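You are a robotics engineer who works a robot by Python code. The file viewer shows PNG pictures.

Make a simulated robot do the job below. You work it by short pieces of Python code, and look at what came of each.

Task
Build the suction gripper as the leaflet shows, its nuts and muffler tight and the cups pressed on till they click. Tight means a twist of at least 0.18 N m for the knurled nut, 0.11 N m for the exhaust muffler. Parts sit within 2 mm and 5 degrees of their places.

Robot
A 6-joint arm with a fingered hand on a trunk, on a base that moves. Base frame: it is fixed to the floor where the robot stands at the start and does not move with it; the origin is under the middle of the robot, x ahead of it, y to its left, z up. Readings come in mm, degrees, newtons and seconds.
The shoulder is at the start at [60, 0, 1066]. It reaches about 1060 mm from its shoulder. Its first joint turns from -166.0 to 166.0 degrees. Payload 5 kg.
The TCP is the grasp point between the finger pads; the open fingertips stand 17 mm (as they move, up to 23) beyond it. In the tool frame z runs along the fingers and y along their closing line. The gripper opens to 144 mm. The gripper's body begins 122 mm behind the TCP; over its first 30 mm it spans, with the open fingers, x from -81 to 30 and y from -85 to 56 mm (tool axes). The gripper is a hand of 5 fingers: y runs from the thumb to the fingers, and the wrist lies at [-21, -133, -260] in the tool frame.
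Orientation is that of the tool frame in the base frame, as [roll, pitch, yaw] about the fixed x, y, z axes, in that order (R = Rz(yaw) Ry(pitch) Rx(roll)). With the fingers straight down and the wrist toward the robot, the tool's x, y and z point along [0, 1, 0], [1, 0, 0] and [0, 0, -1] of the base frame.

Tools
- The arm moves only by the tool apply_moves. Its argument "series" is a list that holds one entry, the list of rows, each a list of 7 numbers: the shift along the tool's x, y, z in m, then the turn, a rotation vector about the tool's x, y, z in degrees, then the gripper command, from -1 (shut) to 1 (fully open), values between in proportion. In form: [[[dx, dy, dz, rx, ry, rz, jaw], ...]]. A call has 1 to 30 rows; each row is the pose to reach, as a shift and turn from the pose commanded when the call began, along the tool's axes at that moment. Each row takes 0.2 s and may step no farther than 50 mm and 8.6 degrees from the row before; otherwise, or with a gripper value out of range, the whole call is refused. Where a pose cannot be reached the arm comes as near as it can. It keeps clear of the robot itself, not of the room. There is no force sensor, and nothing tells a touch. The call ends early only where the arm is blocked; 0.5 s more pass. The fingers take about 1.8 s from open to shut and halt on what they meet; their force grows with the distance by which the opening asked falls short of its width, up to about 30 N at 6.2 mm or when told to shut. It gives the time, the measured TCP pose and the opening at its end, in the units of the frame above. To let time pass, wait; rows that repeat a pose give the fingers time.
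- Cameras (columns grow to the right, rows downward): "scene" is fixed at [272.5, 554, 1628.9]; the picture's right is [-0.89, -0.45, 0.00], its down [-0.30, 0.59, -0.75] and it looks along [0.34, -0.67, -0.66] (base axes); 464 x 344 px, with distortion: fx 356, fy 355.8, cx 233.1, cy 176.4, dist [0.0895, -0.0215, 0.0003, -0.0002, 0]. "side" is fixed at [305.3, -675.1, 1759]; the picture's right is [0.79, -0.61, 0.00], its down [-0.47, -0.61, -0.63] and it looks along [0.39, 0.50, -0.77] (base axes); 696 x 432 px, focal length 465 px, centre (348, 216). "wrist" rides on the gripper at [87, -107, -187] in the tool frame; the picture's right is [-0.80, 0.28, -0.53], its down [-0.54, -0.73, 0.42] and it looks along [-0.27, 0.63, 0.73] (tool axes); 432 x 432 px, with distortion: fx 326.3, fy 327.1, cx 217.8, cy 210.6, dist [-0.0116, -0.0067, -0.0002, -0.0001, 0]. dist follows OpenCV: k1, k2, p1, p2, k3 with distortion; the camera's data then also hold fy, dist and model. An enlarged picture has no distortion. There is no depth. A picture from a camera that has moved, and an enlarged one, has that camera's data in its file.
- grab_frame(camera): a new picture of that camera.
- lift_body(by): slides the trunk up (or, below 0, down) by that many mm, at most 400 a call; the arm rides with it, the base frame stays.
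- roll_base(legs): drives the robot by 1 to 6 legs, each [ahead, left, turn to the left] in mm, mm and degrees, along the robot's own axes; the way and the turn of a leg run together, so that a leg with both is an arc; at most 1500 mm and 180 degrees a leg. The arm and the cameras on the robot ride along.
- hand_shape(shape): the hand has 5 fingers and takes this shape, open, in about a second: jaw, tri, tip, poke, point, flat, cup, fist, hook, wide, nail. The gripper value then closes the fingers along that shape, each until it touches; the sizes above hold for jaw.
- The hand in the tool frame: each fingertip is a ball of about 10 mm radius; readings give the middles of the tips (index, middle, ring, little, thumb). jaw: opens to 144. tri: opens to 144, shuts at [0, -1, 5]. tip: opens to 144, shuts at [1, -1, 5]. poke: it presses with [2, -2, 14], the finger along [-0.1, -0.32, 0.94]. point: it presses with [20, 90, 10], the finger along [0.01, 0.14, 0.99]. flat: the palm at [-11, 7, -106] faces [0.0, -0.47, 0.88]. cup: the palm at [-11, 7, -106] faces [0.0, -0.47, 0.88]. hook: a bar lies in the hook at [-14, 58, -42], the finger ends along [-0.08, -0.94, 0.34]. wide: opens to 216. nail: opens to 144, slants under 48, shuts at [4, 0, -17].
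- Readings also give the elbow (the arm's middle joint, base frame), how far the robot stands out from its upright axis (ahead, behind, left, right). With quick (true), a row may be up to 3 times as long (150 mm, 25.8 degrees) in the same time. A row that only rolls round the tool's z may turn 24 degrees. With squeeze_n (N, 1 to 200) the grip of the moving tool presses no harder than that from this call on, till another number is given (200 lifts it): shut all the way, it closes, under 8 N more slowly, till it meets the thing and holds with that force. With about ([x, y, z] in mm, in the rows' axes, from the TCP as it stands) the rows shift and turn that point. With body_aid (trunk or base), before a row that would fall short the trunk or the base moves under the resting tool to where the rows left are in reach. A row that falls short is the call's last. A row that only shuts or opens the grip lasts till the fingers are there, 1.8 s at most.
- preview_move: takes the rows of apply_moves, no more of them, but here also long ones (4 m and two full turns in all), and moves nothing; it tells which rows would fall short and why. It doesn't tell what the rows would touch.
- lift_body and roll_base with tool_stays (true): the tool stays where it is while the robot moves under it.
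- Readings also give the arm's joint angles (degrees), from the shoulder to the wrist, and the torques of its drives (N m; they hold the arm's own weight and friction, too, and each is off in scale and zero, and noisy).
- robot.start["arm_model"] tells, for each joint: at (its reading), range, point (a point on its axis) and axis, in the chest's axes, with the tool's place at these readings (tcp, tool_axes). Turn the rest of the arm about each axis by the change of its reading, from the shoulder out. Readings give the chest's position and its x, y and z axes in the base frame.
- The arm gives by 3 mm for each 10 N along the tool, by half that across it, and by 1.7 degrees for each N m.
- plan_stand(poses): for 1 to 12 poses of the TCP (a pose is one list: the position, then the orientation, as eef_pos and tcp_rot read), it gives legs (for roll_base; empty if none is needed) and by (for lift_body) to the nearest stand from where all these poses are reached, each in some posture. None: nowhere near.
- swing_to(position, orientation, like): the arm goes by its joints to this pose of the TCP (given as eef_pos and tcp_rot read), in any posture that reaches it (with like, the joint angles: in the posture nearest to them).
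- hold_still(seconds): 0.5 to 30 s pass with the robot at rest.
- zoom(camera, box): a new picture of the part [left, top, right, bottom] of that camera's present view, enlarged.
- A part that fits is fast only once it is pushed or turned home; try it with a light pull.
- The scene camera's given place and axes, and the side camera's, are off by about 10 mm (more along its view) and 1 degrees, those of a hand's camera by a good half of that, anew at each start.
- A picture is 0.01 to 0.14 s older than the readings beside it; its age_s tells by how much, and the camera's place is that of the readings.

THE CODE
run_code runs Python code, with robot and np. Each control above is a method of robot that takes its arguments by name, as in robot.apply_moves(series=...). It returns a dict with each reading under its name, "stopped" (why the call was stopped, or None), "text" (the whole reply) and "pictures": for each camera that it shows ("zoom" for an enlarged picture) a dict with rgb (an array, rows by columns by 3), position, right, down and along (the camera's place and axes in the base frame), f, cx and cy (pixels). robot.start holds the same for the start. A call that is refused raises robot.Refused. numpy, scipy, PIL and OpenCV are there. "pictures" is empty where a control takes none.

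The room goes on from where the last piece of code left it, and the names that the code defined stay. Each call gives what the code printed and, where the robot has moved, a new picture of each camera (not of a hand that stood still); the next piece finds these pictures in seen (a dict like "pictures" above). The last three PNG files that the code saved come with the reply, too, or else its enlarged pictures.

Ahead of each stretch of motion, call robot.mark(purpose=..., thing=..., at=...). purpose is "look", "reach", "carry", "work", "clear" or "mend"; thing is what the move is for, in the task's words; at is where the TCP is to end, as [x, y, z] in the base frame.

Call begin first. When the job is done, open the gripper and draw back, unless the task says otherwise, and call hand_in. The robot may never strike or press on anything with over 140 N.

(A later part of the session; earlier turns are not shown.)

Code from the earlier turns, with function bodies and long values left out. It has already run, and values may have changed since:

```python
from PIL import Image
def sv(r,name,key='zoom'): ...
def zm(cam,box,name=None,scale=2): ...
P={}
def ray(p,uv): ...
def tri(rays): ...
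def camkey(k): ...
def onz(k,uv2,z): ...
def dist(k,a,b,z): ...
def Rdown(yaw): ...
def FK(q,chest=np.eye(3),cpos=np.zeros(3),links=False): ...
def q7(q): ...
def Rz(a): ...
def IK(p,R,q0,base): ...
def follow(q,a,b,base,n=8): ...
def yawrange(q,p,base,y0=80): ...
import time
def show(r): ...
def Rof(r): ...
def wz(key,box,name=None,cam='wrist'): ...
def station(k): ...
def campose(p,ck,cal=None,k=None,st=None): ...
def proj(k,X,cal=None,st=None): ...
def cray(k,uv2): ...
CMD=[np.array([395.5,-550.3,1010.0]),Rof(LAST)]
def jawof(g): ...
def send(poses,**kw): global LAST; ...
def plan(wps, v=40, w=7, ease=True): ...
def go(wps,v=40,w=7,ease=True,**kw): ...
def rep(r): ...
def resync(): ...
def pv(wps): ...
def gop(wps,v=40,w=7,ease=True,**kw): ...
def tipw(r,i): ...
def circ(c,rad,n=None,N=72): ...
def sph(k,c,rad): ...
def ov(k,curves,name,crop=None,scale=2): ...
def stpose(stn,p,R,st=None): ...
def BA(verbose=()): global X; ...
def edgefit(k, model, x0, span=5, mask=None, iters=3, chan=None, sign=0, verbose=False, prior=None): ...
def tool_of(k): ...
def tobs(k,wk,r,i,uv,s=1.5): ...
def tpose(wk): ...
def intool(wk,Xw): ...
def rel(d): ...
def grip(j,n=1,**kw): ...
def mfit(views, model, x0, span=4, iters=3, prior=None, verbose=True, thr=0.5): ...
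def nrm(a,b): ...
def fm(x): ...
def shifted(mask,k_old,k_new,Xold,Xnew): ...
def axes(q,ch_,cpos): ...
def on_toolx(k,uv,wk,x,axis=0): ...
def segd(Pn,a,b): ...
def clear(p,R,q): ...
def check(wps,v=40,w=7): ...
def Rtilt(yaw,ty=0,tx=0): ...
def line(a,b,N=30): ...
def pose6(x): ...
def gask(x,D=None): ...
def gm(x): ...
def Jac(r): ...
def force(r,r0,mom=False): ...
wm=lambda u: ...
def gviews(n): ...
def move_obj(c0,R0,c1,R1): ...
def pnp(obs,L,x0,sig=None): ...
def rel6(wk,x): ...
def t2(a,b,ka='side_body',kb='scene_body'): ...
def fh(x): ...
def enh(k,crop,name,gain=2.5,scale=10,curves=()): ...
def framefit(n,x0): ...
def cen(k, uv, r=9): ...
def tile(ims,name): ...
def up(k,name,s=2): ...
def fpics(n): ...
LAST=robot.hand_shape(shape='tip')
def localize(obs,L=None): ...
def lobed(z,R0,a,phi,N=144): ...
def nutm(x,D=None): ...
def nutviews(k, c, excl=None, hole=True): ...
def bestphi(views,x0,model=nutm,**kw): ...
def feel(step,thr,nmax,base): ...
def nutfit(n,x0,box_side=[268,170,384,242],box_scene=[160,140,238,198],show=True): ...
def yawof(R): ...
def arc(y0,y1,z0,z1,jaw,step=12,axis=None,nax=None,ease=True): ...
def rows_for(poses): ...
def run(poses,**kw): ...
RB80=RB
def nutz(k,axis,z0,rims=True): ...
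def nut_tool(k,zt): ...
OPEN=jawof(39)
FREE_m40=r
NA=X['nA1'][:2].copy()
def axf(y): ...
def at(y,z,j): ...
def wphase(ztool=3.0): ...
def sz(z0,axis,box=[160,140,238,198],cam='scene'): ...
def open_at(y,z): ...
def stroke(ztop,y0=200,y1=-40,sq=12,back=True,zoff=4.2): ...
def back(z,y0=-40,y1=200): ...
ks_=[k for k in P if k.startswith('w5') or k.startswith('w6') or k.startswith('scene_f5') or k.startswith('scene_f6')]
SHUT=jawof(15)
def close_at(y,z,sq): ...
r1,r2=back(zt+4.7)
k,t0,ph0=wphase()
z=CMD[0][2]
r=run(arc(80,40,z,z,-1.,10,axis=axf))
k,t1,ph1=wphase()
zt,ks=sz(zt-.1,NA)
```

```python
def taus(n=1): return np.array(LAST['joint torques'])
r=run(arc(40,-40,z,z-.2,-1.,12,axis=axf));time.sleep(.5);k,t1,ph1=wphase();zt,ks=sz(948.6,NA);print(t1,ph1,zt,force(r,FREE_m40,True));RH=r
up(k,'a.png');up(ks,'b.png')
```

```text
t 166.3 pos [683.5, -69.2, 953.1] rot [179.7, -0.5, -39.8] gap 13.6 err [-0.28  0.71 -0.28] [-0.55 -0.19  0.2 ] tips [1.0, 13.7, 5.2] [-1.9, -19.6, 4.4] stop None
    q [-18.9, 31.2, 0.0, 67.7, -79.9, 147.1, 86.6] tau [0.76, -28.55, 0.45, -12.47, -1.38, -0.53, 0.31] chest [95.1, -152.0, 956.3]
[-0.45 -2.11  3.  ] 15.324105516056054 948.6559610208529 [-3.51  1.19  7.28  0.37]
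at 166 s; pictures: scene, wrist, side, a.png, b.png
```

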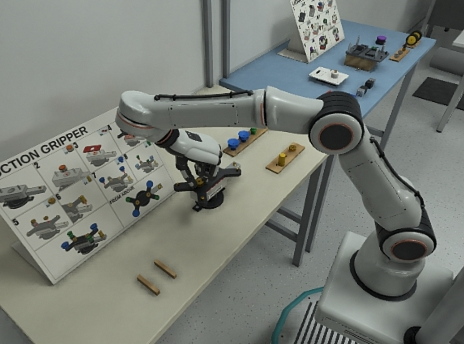

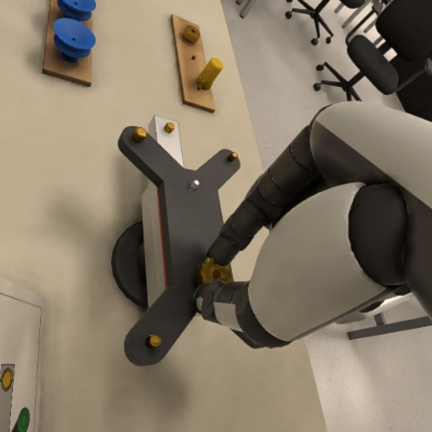

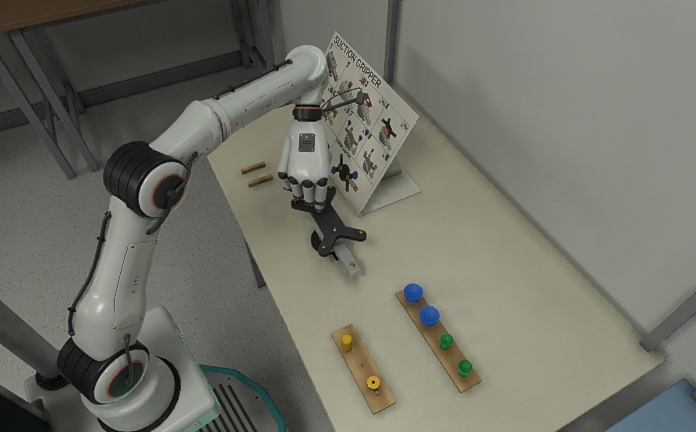

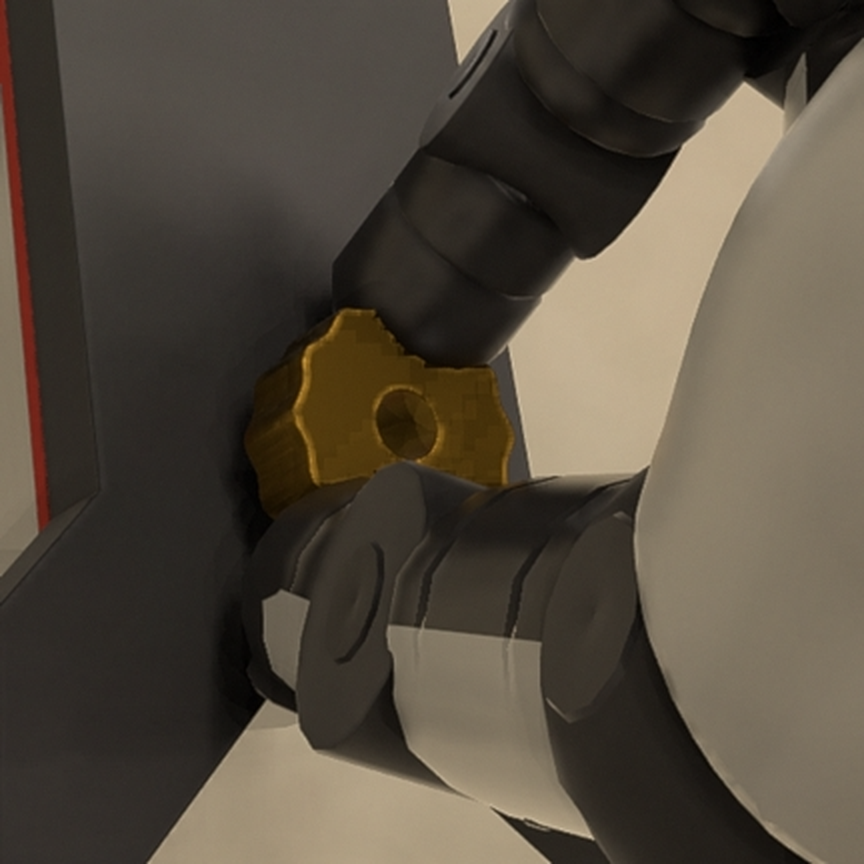

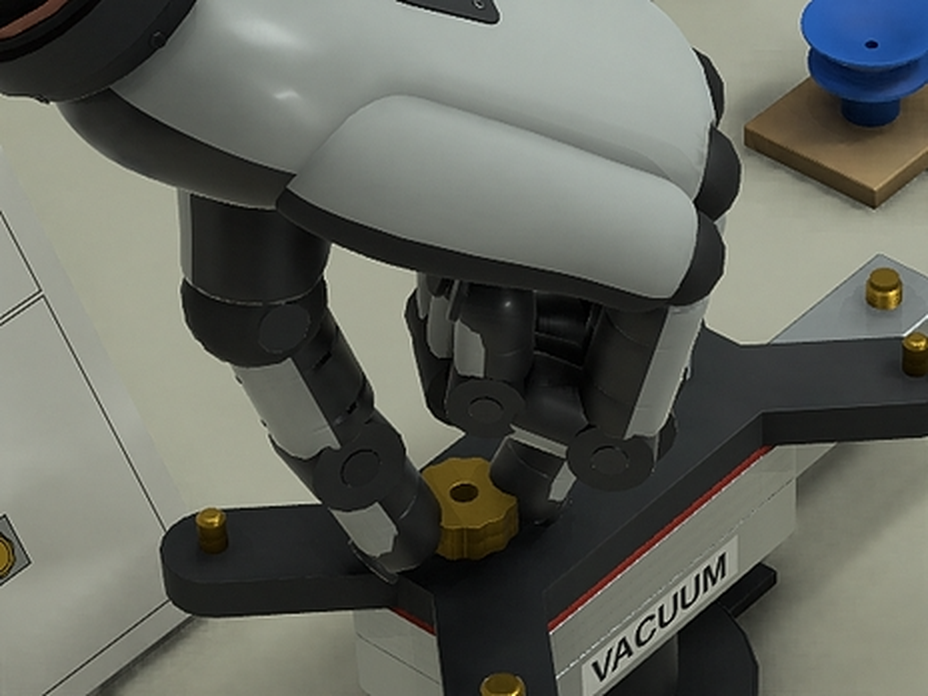

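```python
r=open_at(-40,CMD[0][2]+1.5);rep(r);print('held - released',force(RH,r,True));time.sleep(.5);k,t1,ph1=wphase(4.5);print('free phase',ph1,t1)
z=954.6
r=run(arc(-40,110,CMD[0][2],z,OPEN,22,axis=axf));time.sleep(.5);FREE110=r
k,t0,ph0=wphase(4.5);print('free phase',ph0,t0)
up(k,'a.png')
```

```text
t 167.8 pos [683.5, -69.4, 953.2] rot [180.0, -0.2, -39.9] gap 38.2 err [-0.28  0.51 -1.68] [-0.13 -0.15  0.1 ] tips [-0.2, 29.2, 5.8] [-0.1, -31.2, 3.9] stop None
    q [-18.7, 31.2, 0.0, 67.6, -79.8, 147.4, 86.1] tau [-0.48, -31.88, 0.16, -14.28, -1.39, -0.19, -0.02] chest [96.1, -150.2, 955.2]
held - released [-2.8   1.55  6.87  0.32]
free phase 22.733633909614493 [-0.84 -1.74  4.5 ]
t 170.7 pos [685.8, -66.6, 952.8] rot [179.9, 0.2, 110.1] gap 39.1 err [-2.21  1.28 -1.8 ] [-0.15 -0.16  0.1 ] tips [-0.2, 29.2, 5.8] [-0.1, -31.2, 3.9] stop None
    q [-3.0, -4.4, 0.0, 113.6, 6.6, 42.0, -39.3] tau [-0.21, -19.7, 0.55, -18.38, 0.76, -1.5, 0.01] chest [96.0, -150.3, 955.7]
free phase 23.045983107116065 [-0.7  -0.11  4.5 ]
at 171 s; pictures: scene, wrist, side, a.png
```

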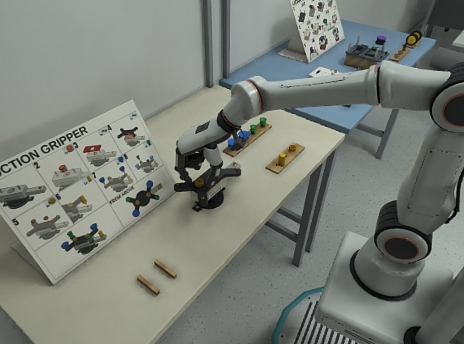

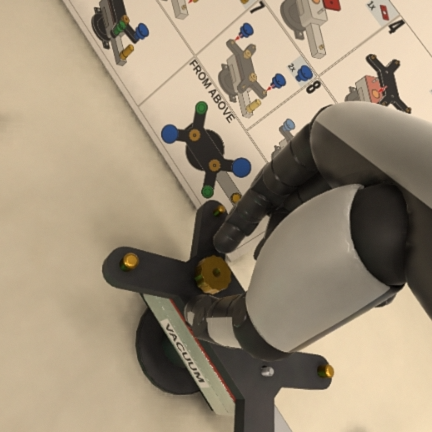

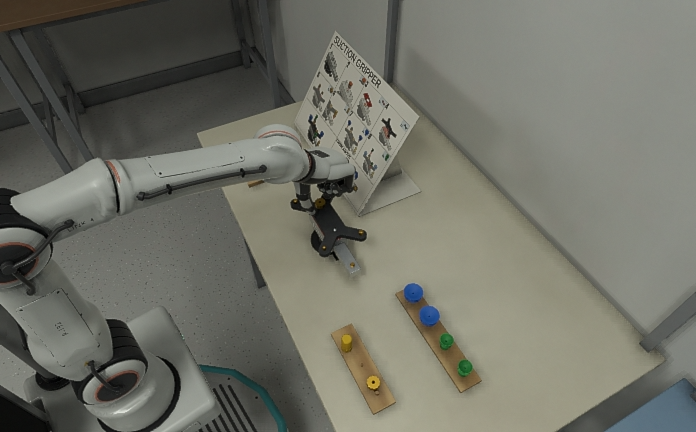

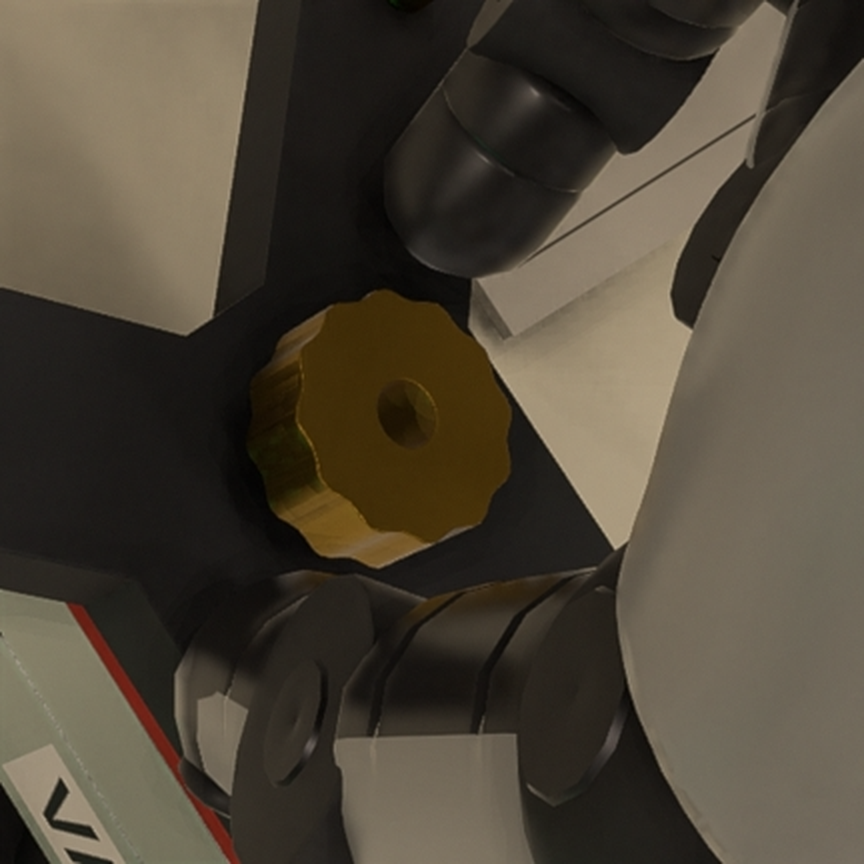

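```python
def skew(r): 
    a,b=np.array(r['fingertips'][0]),np.array(r['fingertips'][4]);return np.degrees(np.arctan2(a[0]-b[0],a[1]-b[1]))
r=send([at(110,z,-1.)],squeeze_n=16);time.sleep(.5);k,t,ph=wphase(4.5);print('closed',r['finger_gap'],skew(r),ph,force(r,FREE110,True))
ims=[k]
r=run(arc(110,80,z,z,-1.,10,axis=axf));time.sleep(.5);k,t,ph=wphase(4.5);print('80:',r['finger_gap'],skew(r),ph,t,force(r,RB80,True),sz(948.6,NA)[0]);ims.append(k)
tile([Image.fromarray(P[k]['rgb']).resize((648,648)) for k in ims],'a.png')
```

```text
closed 20.8 1.5635164385948357 22.894543340846365 [-1.05 -0.2  -0.56 -0.07]
t 173.5 pos [687.0, -68.2, 952.0] rot [179.7, 0.1, 80.2] gap 19.7 err [-1.18  1.06 -2.6 ] [-0.15 -0.28  0.2 ] tips [2.0, 15.1, 3.9] [-0.5, -18.3, 2.6] stop None
    q [-12.4, -5.6, 0.0, 115.0, -32.9, 43.5, 23.9] tau [-0.31, -20.2, 0.87, -20.98, -1.35, -2.48, 0.01] chest [95.9, -150.1, 955.7]
80: 19.7 4.280623998102258 9.863474036585375 [-0.23 -0.37  4.5 ] [-2.29  0.66 -2.35  0.02] 948.6217287556569
at 174 s; pictures: scene, wrist, side, a.png
```

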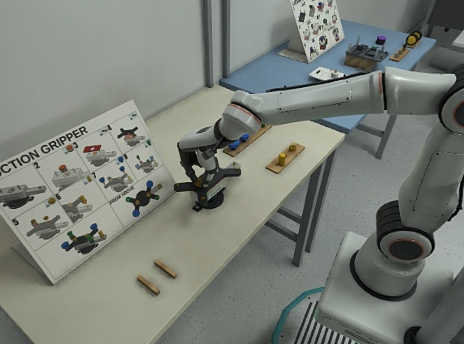

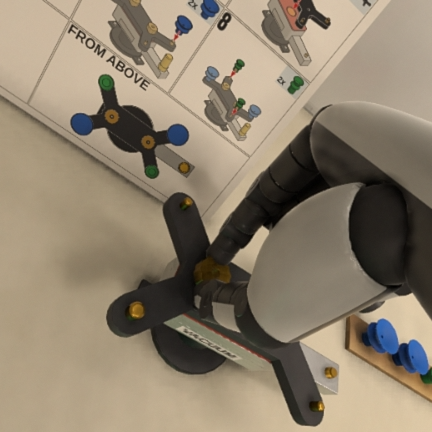

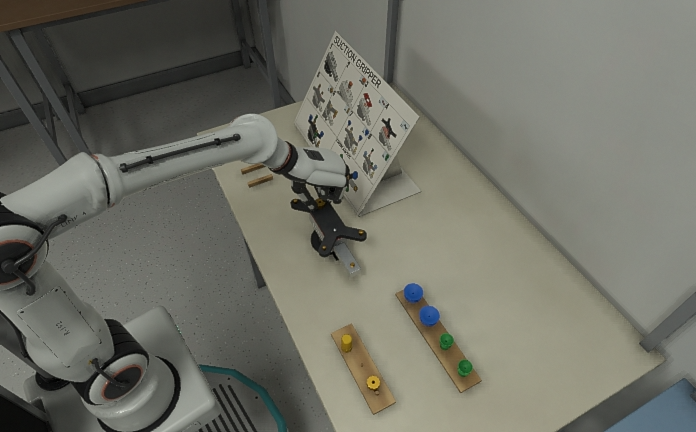

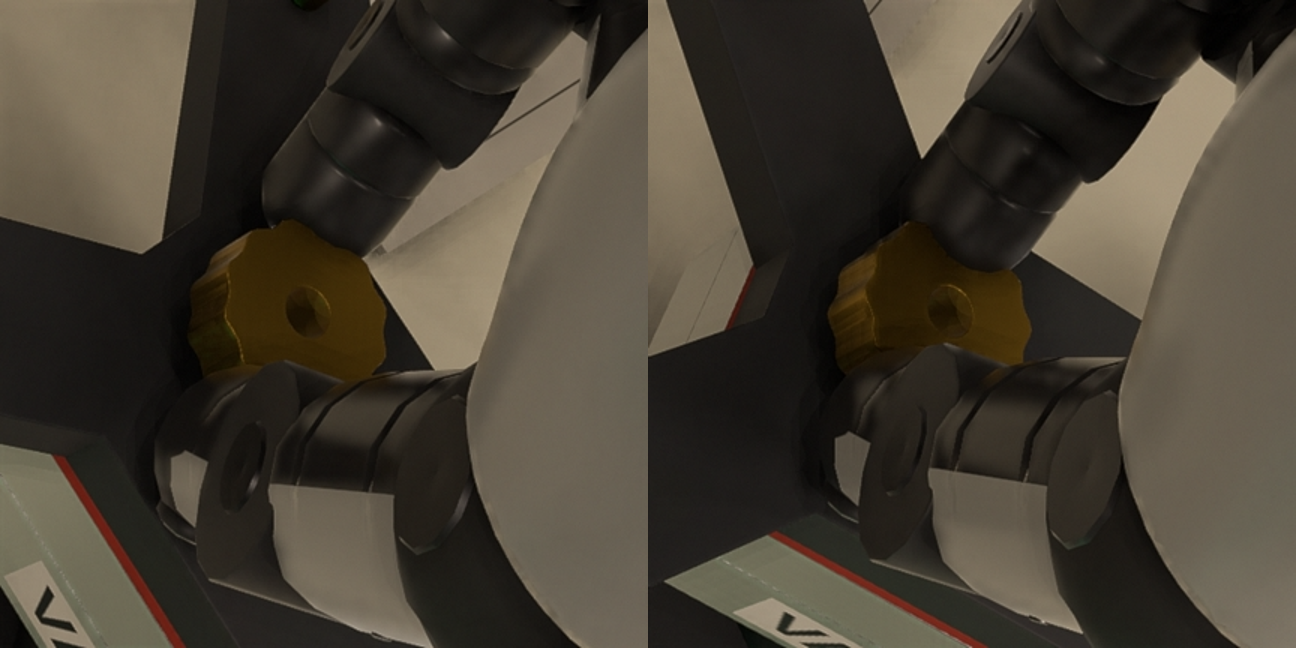

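```python
def tstep(y0,y1,z,base=None):
    r=run(arc(y0,y1,z,z,-1.,10,axis=axf));time.sleep(.5);k,t,ph=wphase(4.5)
    print('yaw',y1,'gap',r['finger_gap'],'skew',round(skew(r),1),'phase',round(ph,1),t,'F',force(r,base,True) if base else None);return k,r
k1,r=tstep(80,50,z)
k2,r=tstep(50,20,z)
tile([Image.fromarray(P[k]['rgb']).resize((648,648)) for k in (k1,k2)],'a.png')
```

```text
t 174.9 pos [687.2, -70.0, 953.2] rot [179.9, 0.0, 50.0] gap 19.8 err [-0.18 -0.07 -1.4 ] [-0.06 -0.08  0.  ] tips [1.1, 15.0, 3.7] [-0.9, -19.3, 2.9] stop None
    q [-20.5, 0.3, 0.0, 108.7, -56.8, 66.9, 59.4] tau [0.81, -21.82, 0.21, -19.18, -2.66, -1.48, 0.08] chest [95.9, -150.0, 955.7]
yaw 50 gap 19.8 skew 3.3 phase 9.8 [-0.9  -0.26  4.5 ] F None
t 176.1 pos [686.7, -70.2, 953.3] rot [179.7, 0.0, 20.2] gap 19.8 err [ 0.44  0.13 -1.3 ] [-0.28 -0.1   0.2 ] tips [1.1, 15.0, 3.7] [-0.9, -19.3, 2.9] stop None
    q [-23.8, 10.3, 0.0, 97.0, -66.2, 93.6, 75.2] tau [0.44, -25.42, 0.43, -17.67, -3.63, -1.02, 0.06] chest [96.2, -149.8, 955.7]
yaw 20 gap 19.8 skew 3.3 phase 9.7 [-0.84 -0.38  4.5 ] F None
at 176 s; pictures: scene, wrist, side, a.png
```

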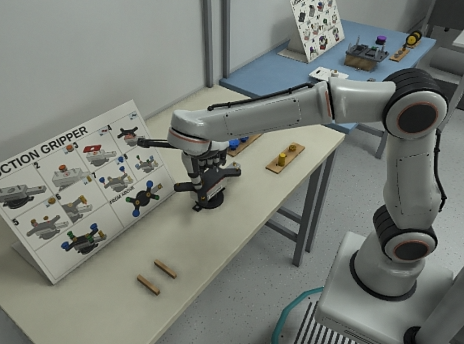

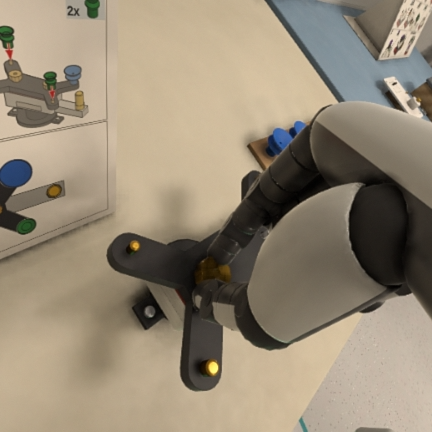

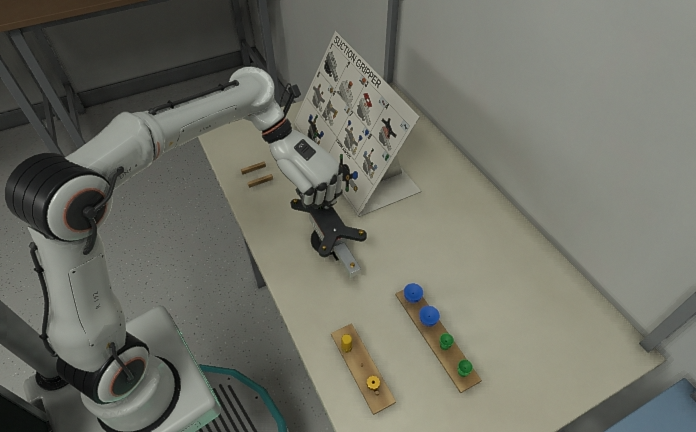

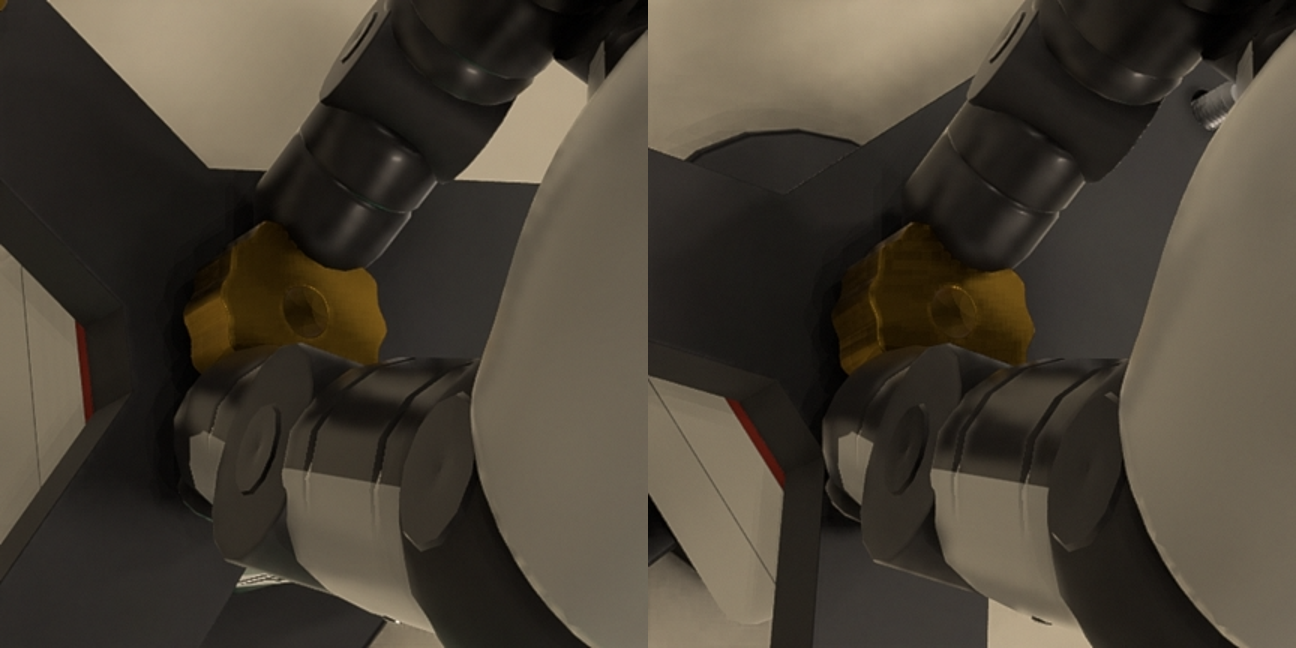

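```python
import inspect
robot.mark(purpose="work",thing="knurled nut",at=[686,-70,954.6])
k,r=tstep(20,-10,z)
k,r=tstep(-10,-40,z,FREE_m40)
zt,ks=sz(948.3,NA);print(zt)
up(k,'a.png');up(ks,'b.png')
```

```text
t 177.2 pos [685.1, -69.9, 952.6] rot [-180.0, -0.3, -10.0] gap 19.8 err [ 0.12  0.43 -2.  ] [-0.05 -0.3   0.  ] tips [1.1, 15.0, 3.7] [0.1, -18.9, 2.5] stop None
    q [-22.7, 21.1, 0.0, 82.5, -71.5, 119.5, 83.6] tau [0.94, -29.29, 0.3, -15.23, -3.11, -0.5, 0.13] chest [96.2, -150.6, 956.7]
yaw -10 gap 19.8 skew 1.7 phase 8.6 [-0.25 -0.4   4.5 ] F None
t 178.2 pos [684.1, -68.6, 953.2] rot [180.0, -0.4, -39.7] gap 19.5 err [ 0.32  1.31 -1.4 ] [-0.26 -0.31  0.3 ] tips [1.1, 15.0, 3.7] [0.1, -18.9, 2.5] stop None
    q [-18.9, 31.2, 0.0, 67.7, -79.7, 147.1, 86.5] tau [1.0, -32.52, 0.5, -14.9, -2.36, -0.47, 0.17] chest [96.6, -150.6, 956.6]
yaw -40 gap 19.5 skew 1.7 phase 7.9 [-0.27 -0.46  4.5 ] F [-0.54  2.54 -1.65  0.11]
948.2791038596459
at 178 s; pictures: scene, wrist, side, a.png, b.png
```

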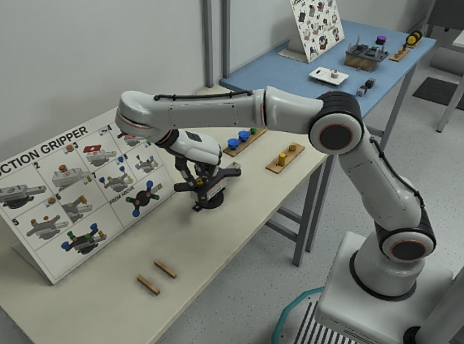

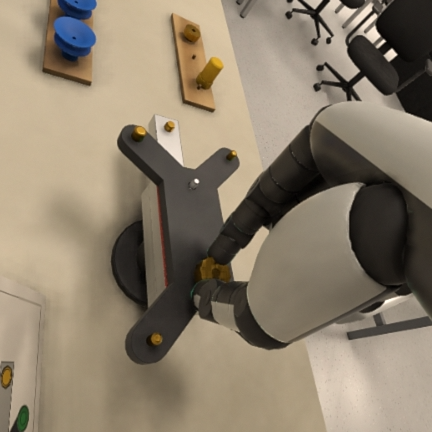

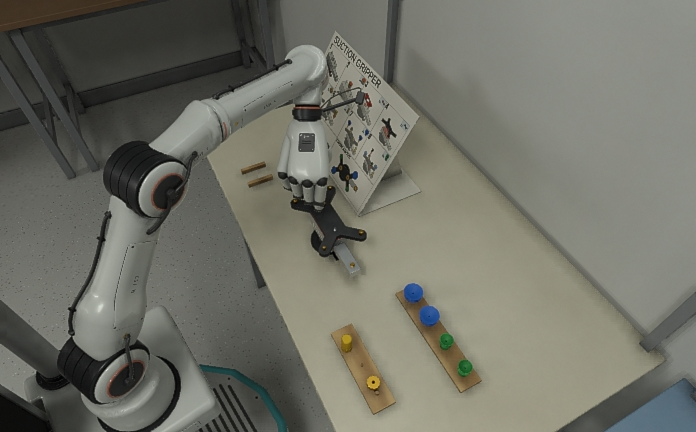

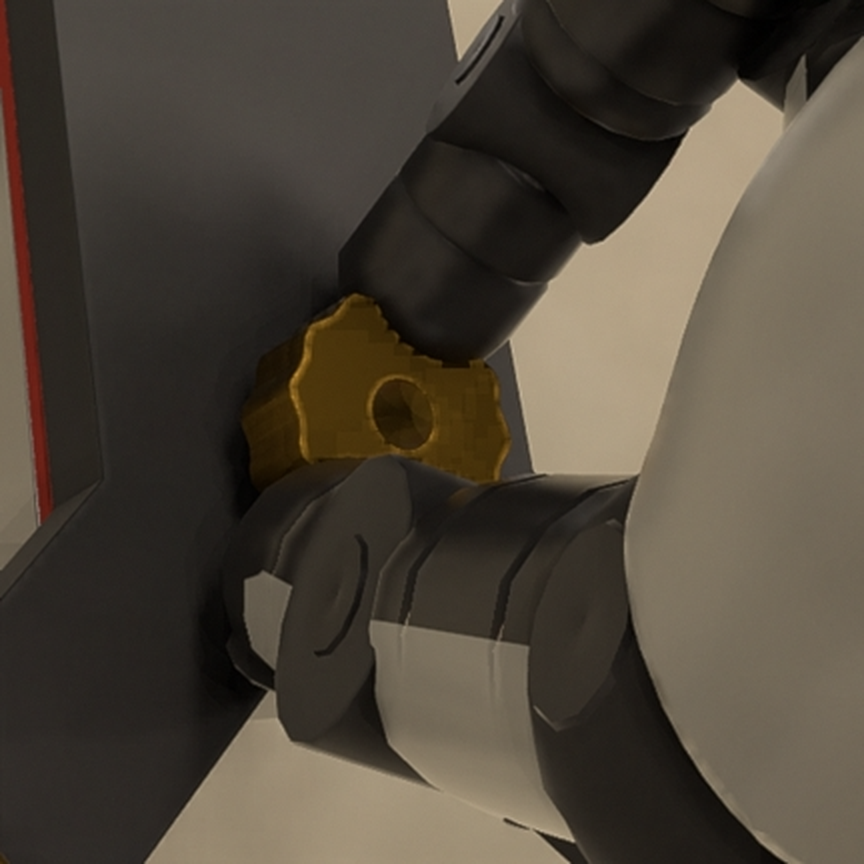

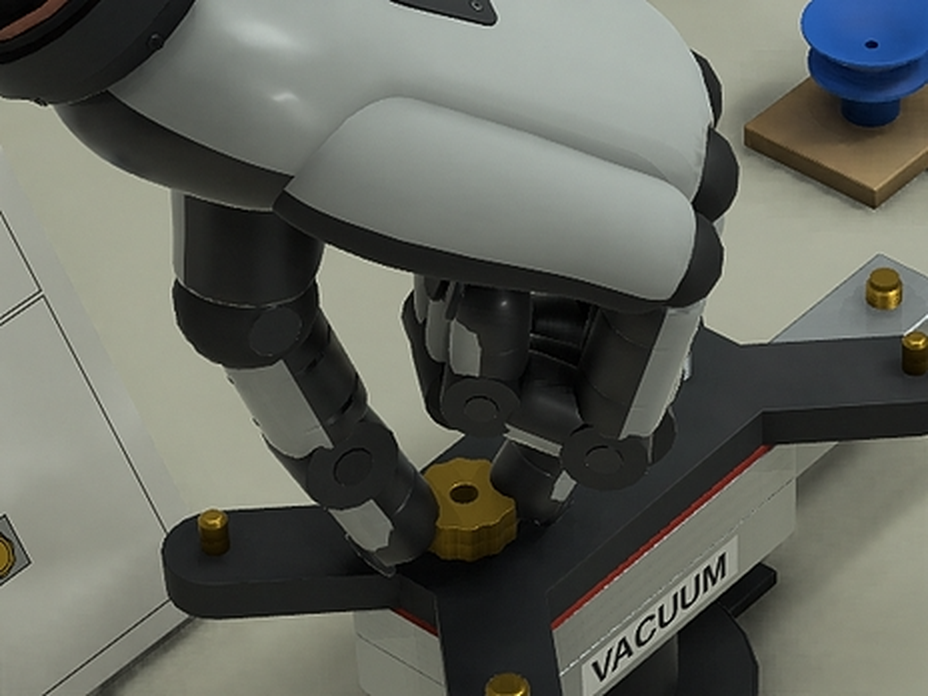

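```python
rh=r
ro,rb=back(z,-40,200)
print('release diff',force(rh,ro,True))
r=send([at(200,z,-1.)],squeeze_n=18);time.sleep(.6)
k,t,ph=wphase(4.5);print(r['finger_gap'],skew(r),t,ph,r['fingertips'][0],r['fingertips'][4])
k,r=tstep(200,80,z,RB80)
zt,ks=sz(948.0,NA);print(zt)
up(k,'a.png');up(ks,'b.png')
```

```text
t 183.5 pos [685.5, -66.0, 953.2] rot [180.0, 0.2, -160.0] gap 39.0 err [-0.16 -0.72 -1.4 ] [ 0.07 -0.19  0.  ] tips [1.3, 30.1, 6.0] [-0.3, -31.7, 4.8] stop None
    q [2.7, 25.0, 0.0, 76.8, -4.3, 114.8, -153.7] tau [-0.72, -28.5, 0.52, -15.06, 2.13, 1.76, -0.08] chest [95.5, -151.2, 955.0]
release diff [-0.28  2.54 -2.22  0.1 ]
14.6 9.462322208025618 [-0.14 -1.61  4.5 ] 13.93124179919614 [3.5, 13.5, 5.0] [-1.9, -18.9, 4.2]
t 188.5 pos [687.8, -68.2, 952.8] rot [179.8, -0.3, 80.0] gap 13.2 err [-0.38  1.06 -1.8 ] [ 0.26 -0.25 -0.  ] tips [3.5, 13.5, 5.0] [-3.9, -19.7, 3.5] stop None
    q [-12.3, -5.6, 0.0, 114.9, -32.6, 43.5, 23.9] tau [-0.05, -18.97, 0.34, -19.59, -1.13, -2.21, 0.03] chest [96.0, -151.1, 955.4]
yaw 80 gap 13.2 skew 12.6 phase 21.0 [ 0.07 -1.56  4.5 ] F [-2.27  0.45  0.15  0.08]
948.0612435704039
at 188 s; pictures: scene, wrist, side, a.png, b.png
```

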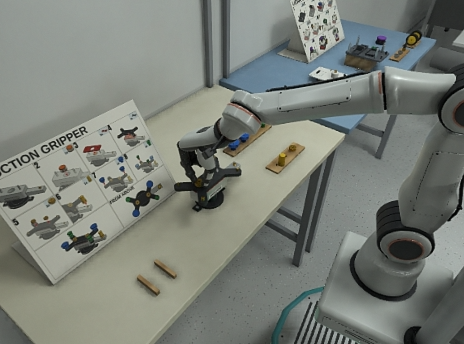

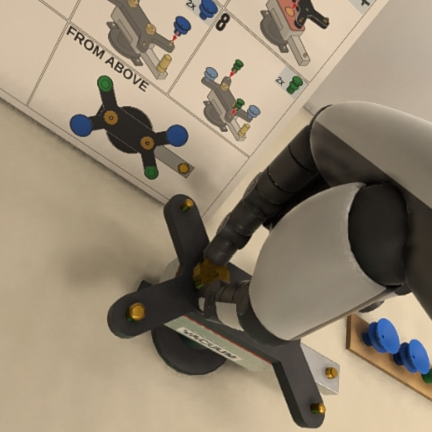

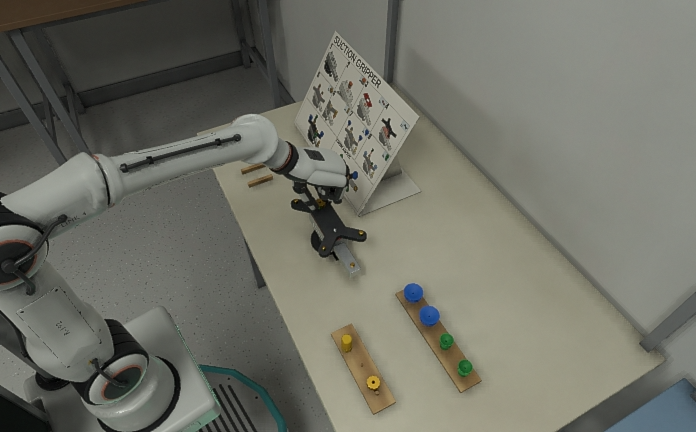

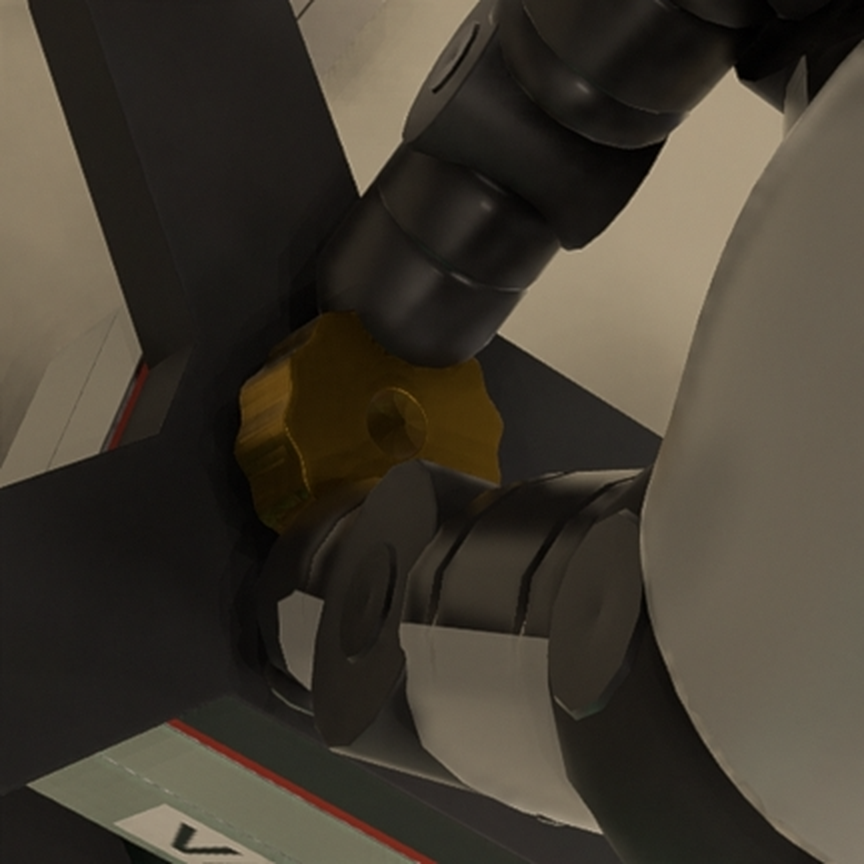

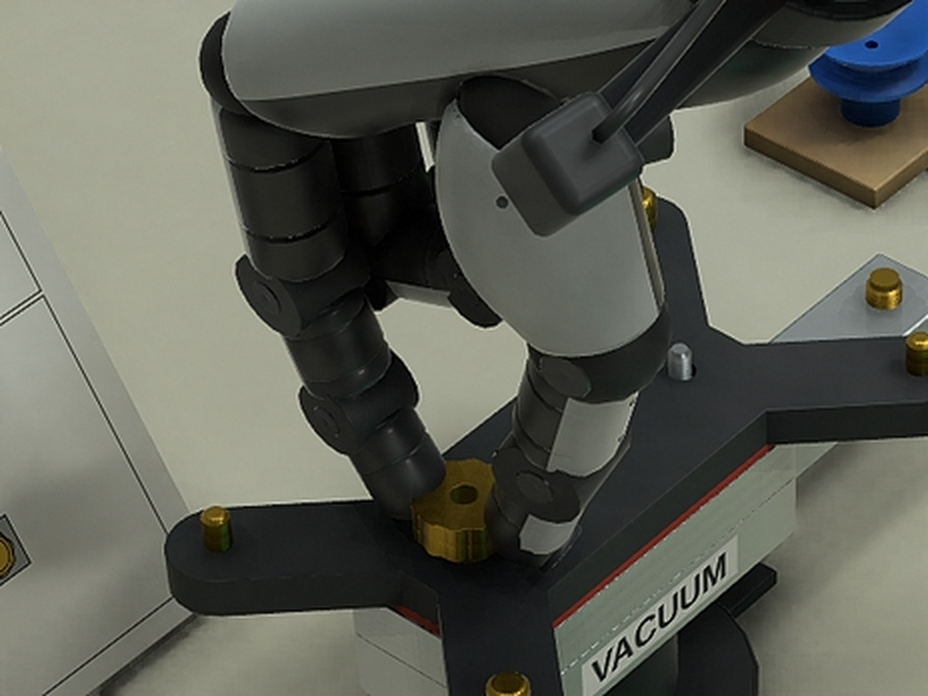

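```python
k,r=tstep(80,60,z);r60=r
k2,r=tstep(60,40,z);r40=r
up(k,'a.png');up(k2,'b.png')
```

```text
t 189.4 pos [688.4, -68.8, 952.8] rot [-179.9, 0.1, 59.8] gap 13.1 err [ 0.71  0.93 -1.8 ] [-0.04  0.14 -0.2 ] tips [3.5, 13.5, 5.0] [-3.9, -19.7, 3.5] stop None
    q [-18.2, -2.2, 0.0, 111.3, -51.3, 58.5, 50.5] tau [0.39, -20.34, 0.54, -18.84, -2.26, -1.31, 0.02] chest [96.3, -150.9, 955.5]
yaw 60 gap 13.1 skew 12.6 phase 0.7 [ 0.32 -1.79  4.5 ] F None
t 190.4 pos [688.0, -68.6, 952.8] rot [-180.0, 0.0, 40.0] gap 13.1 err [ 0.96  1.51 -1.8 ] [0. 0. 0.] tips [3.5, 13.5, 5.0] [-5.0, -19.4, 3.6] stop None
    q [-22.1, 3.3, 0.0, 105.3, -60.6, 75.7, 65.7] tau [-0.26, -23.0, 0.64, -17.73, -2.45, -0.88, 0.03] chest [96.5, -151.0, 955.5]
yaw 40 gap 13.1 skew 14.5 phase 12.6 [-0.14 -1.74  4.5 ] F None
at 190 s; pictures: scene, wrist, side, a.png, b.png
```

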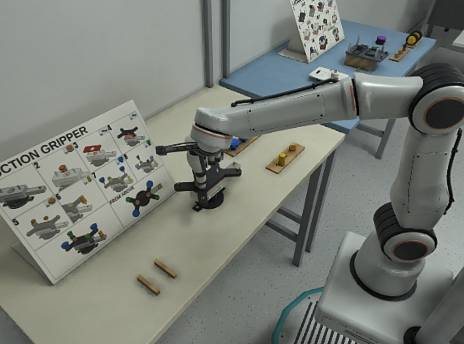

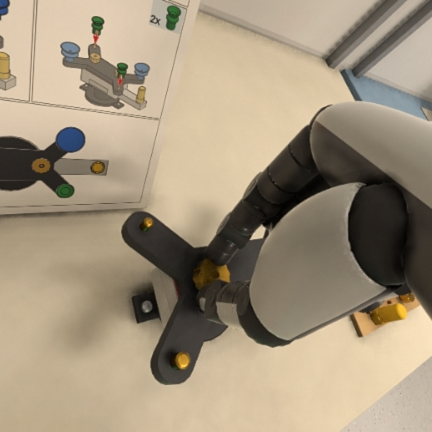

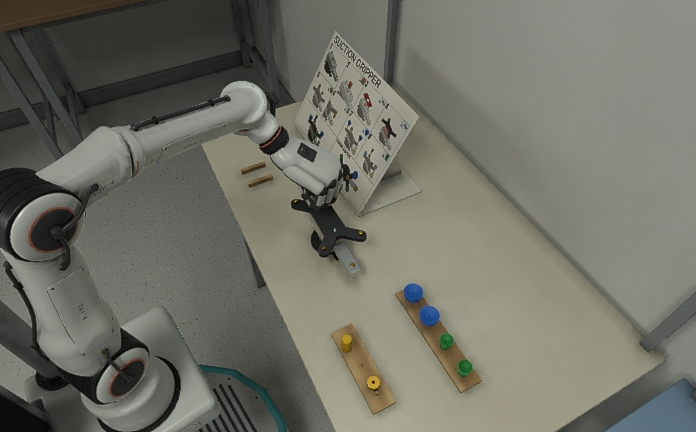

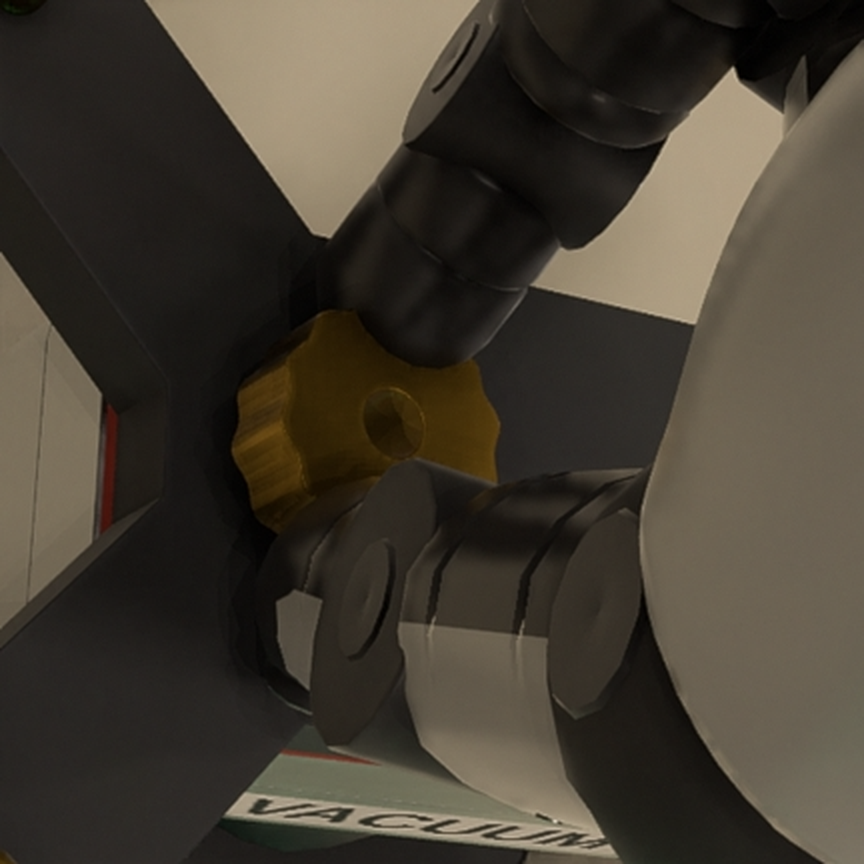

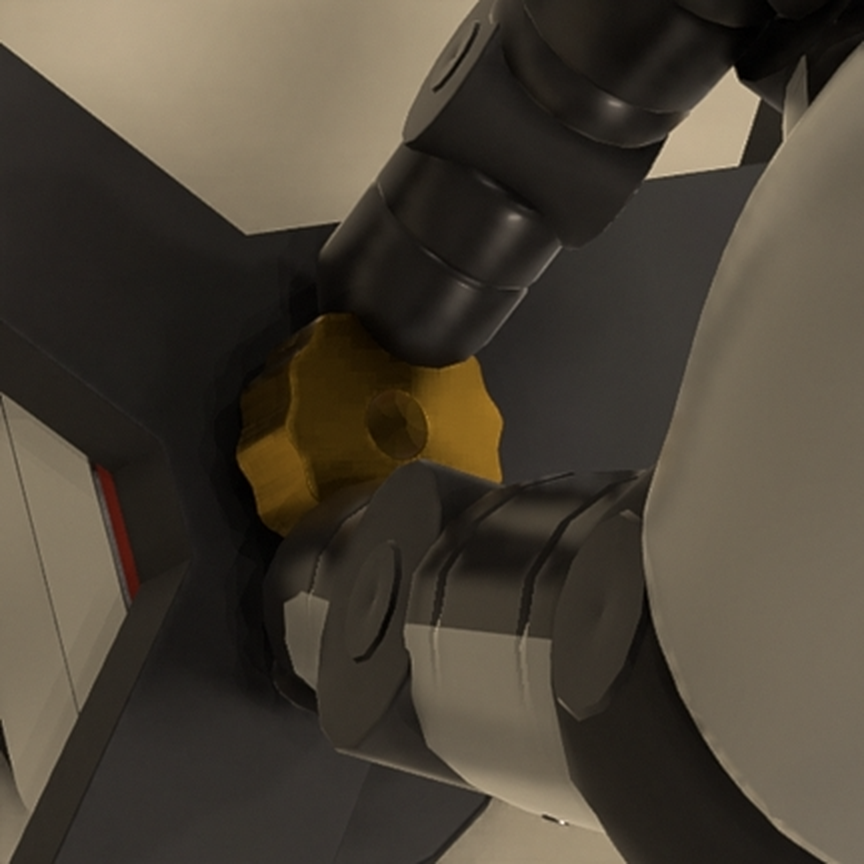

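```python
k,r=tstep(40,10,z);r10=r
up(k,'a.png')
```

```text
t 191.8 pos [685.9, -69.3, 952.2] rot [179.8, 0.1, 10.0] gap 13.1 err [ 0.06  1.08 -2.4 ] [-0.21  0.06  0.  ] tips [3.5, 13.5, 5.0] [-6.6, -18.3, 4.9] stop None
    q [-23.8, 14.1, 0.0, 92.0, -68.2, 102.6, 78.2] tau [-0.7, -26.3, 0.23, -15.03, -1.75, 0.35, -0.1] chest [96.7, -150.8, 955.4]
yaw 10 gap 13.1 skew 17.6 phase 17.2 [-0.51 -1.6   4.5 ] F None
at 192 s; pictures: scene, wrist, side, a.png
```

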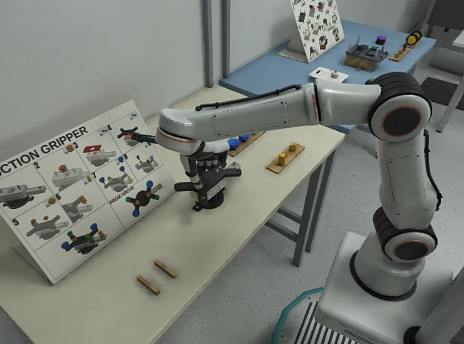

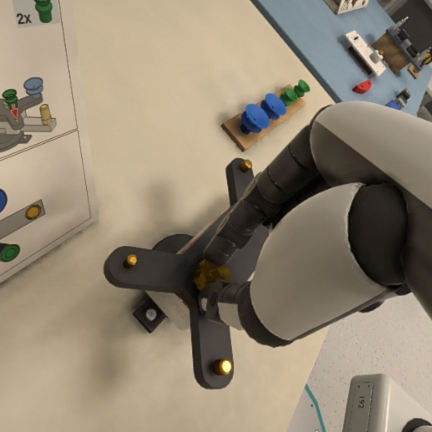

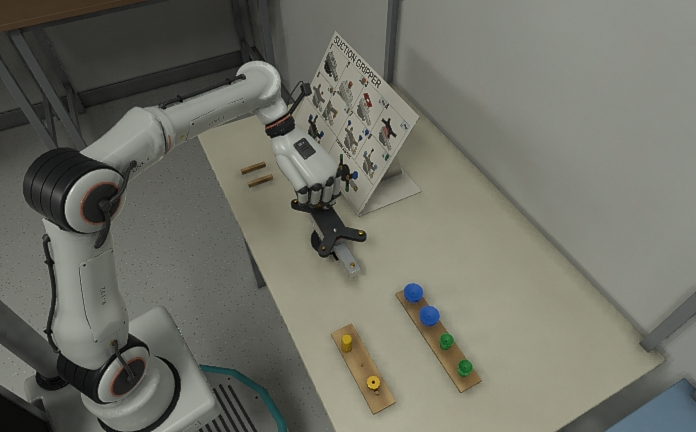

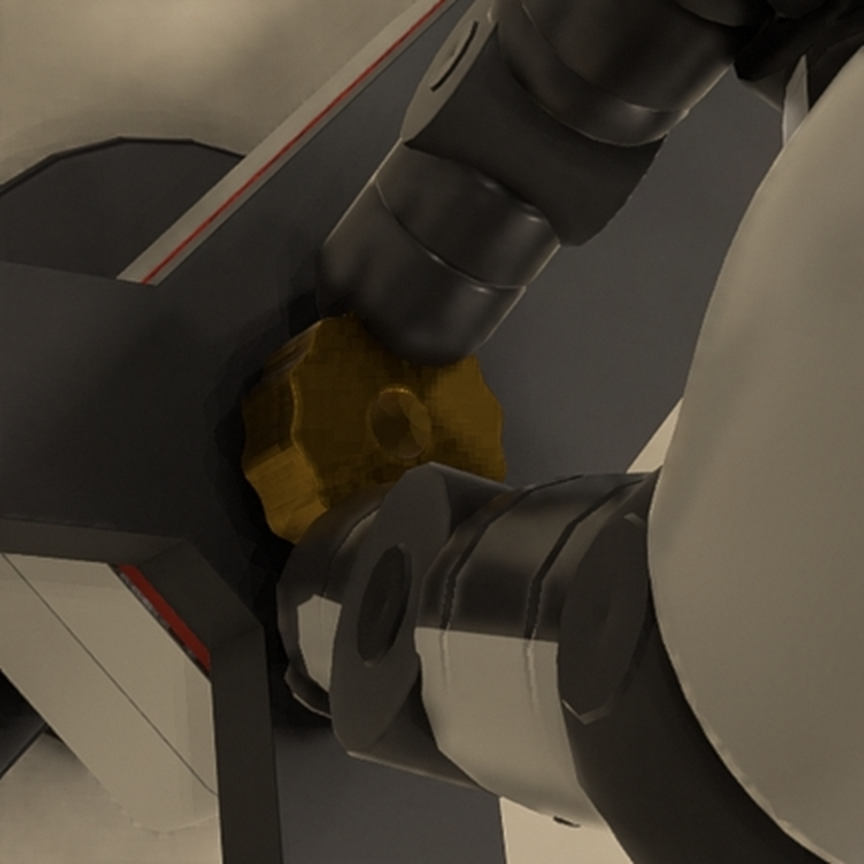

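```python
k,r=tstep(10,-15,z);r15=r
k2,r=tstep(-15,-40,z,FREE_m40);rh=r
zt,ks=sz(947.8,NA);print(zt)
up(k,'a.png');up(k2,'b.png');up(ks,'c.png')
```

```text
t 193.0 pos [681.7, -69.1, 952.8] rot [179.9, -0.2, -15.4] gap 13.4 err [-3.07  1.19 -1.8 ] [-0.15 -0.17 -0.4 ] tips [3.1, 15.0, 4.9] [-6.3, -17.3, 3.3] stop None
    q [-22.3, 23.1, 0.0, 79.8, -72.9, 124.7, 84.4] tau [-0.03, -27.04, 0.68, -16.75, -2.43, -1.52, 0.21] chest [95.1, -150.1, 956.0]
yaw -15 gap 13.4 skew 16.2 phase 4.1 [ 2.03 -1.19  4.5 ] F None
t 194.3 pos [681.1, -67.4, 954.8] rot [179.9, 0.3, -40.0] gap 12.9 err [-2.68  2.51  0.2 ] [0.12 0.29 0.  ] tips [2.1, 13.9, 5.3] [-10.0, -10.8, 0.2] stop None
    q [-18.9, 31.3, 0.0, 67.4, -80.5, 148.6, 85.2] tau [1.64, -29.38, 0.57, -15.88, -2.56, -1.99, 0.28] chest [95.1, -149.9, 956.0]
yaw -40 gap 12.9 skew 26.1 phase 21.2 [ 2.63 -5.16  4.5 ] F [-10.37   1.75   4.4    0.08]
947.3107279437596
at 194 s; pictures: scene, wrist, side, a.png, b.png, c.png
```

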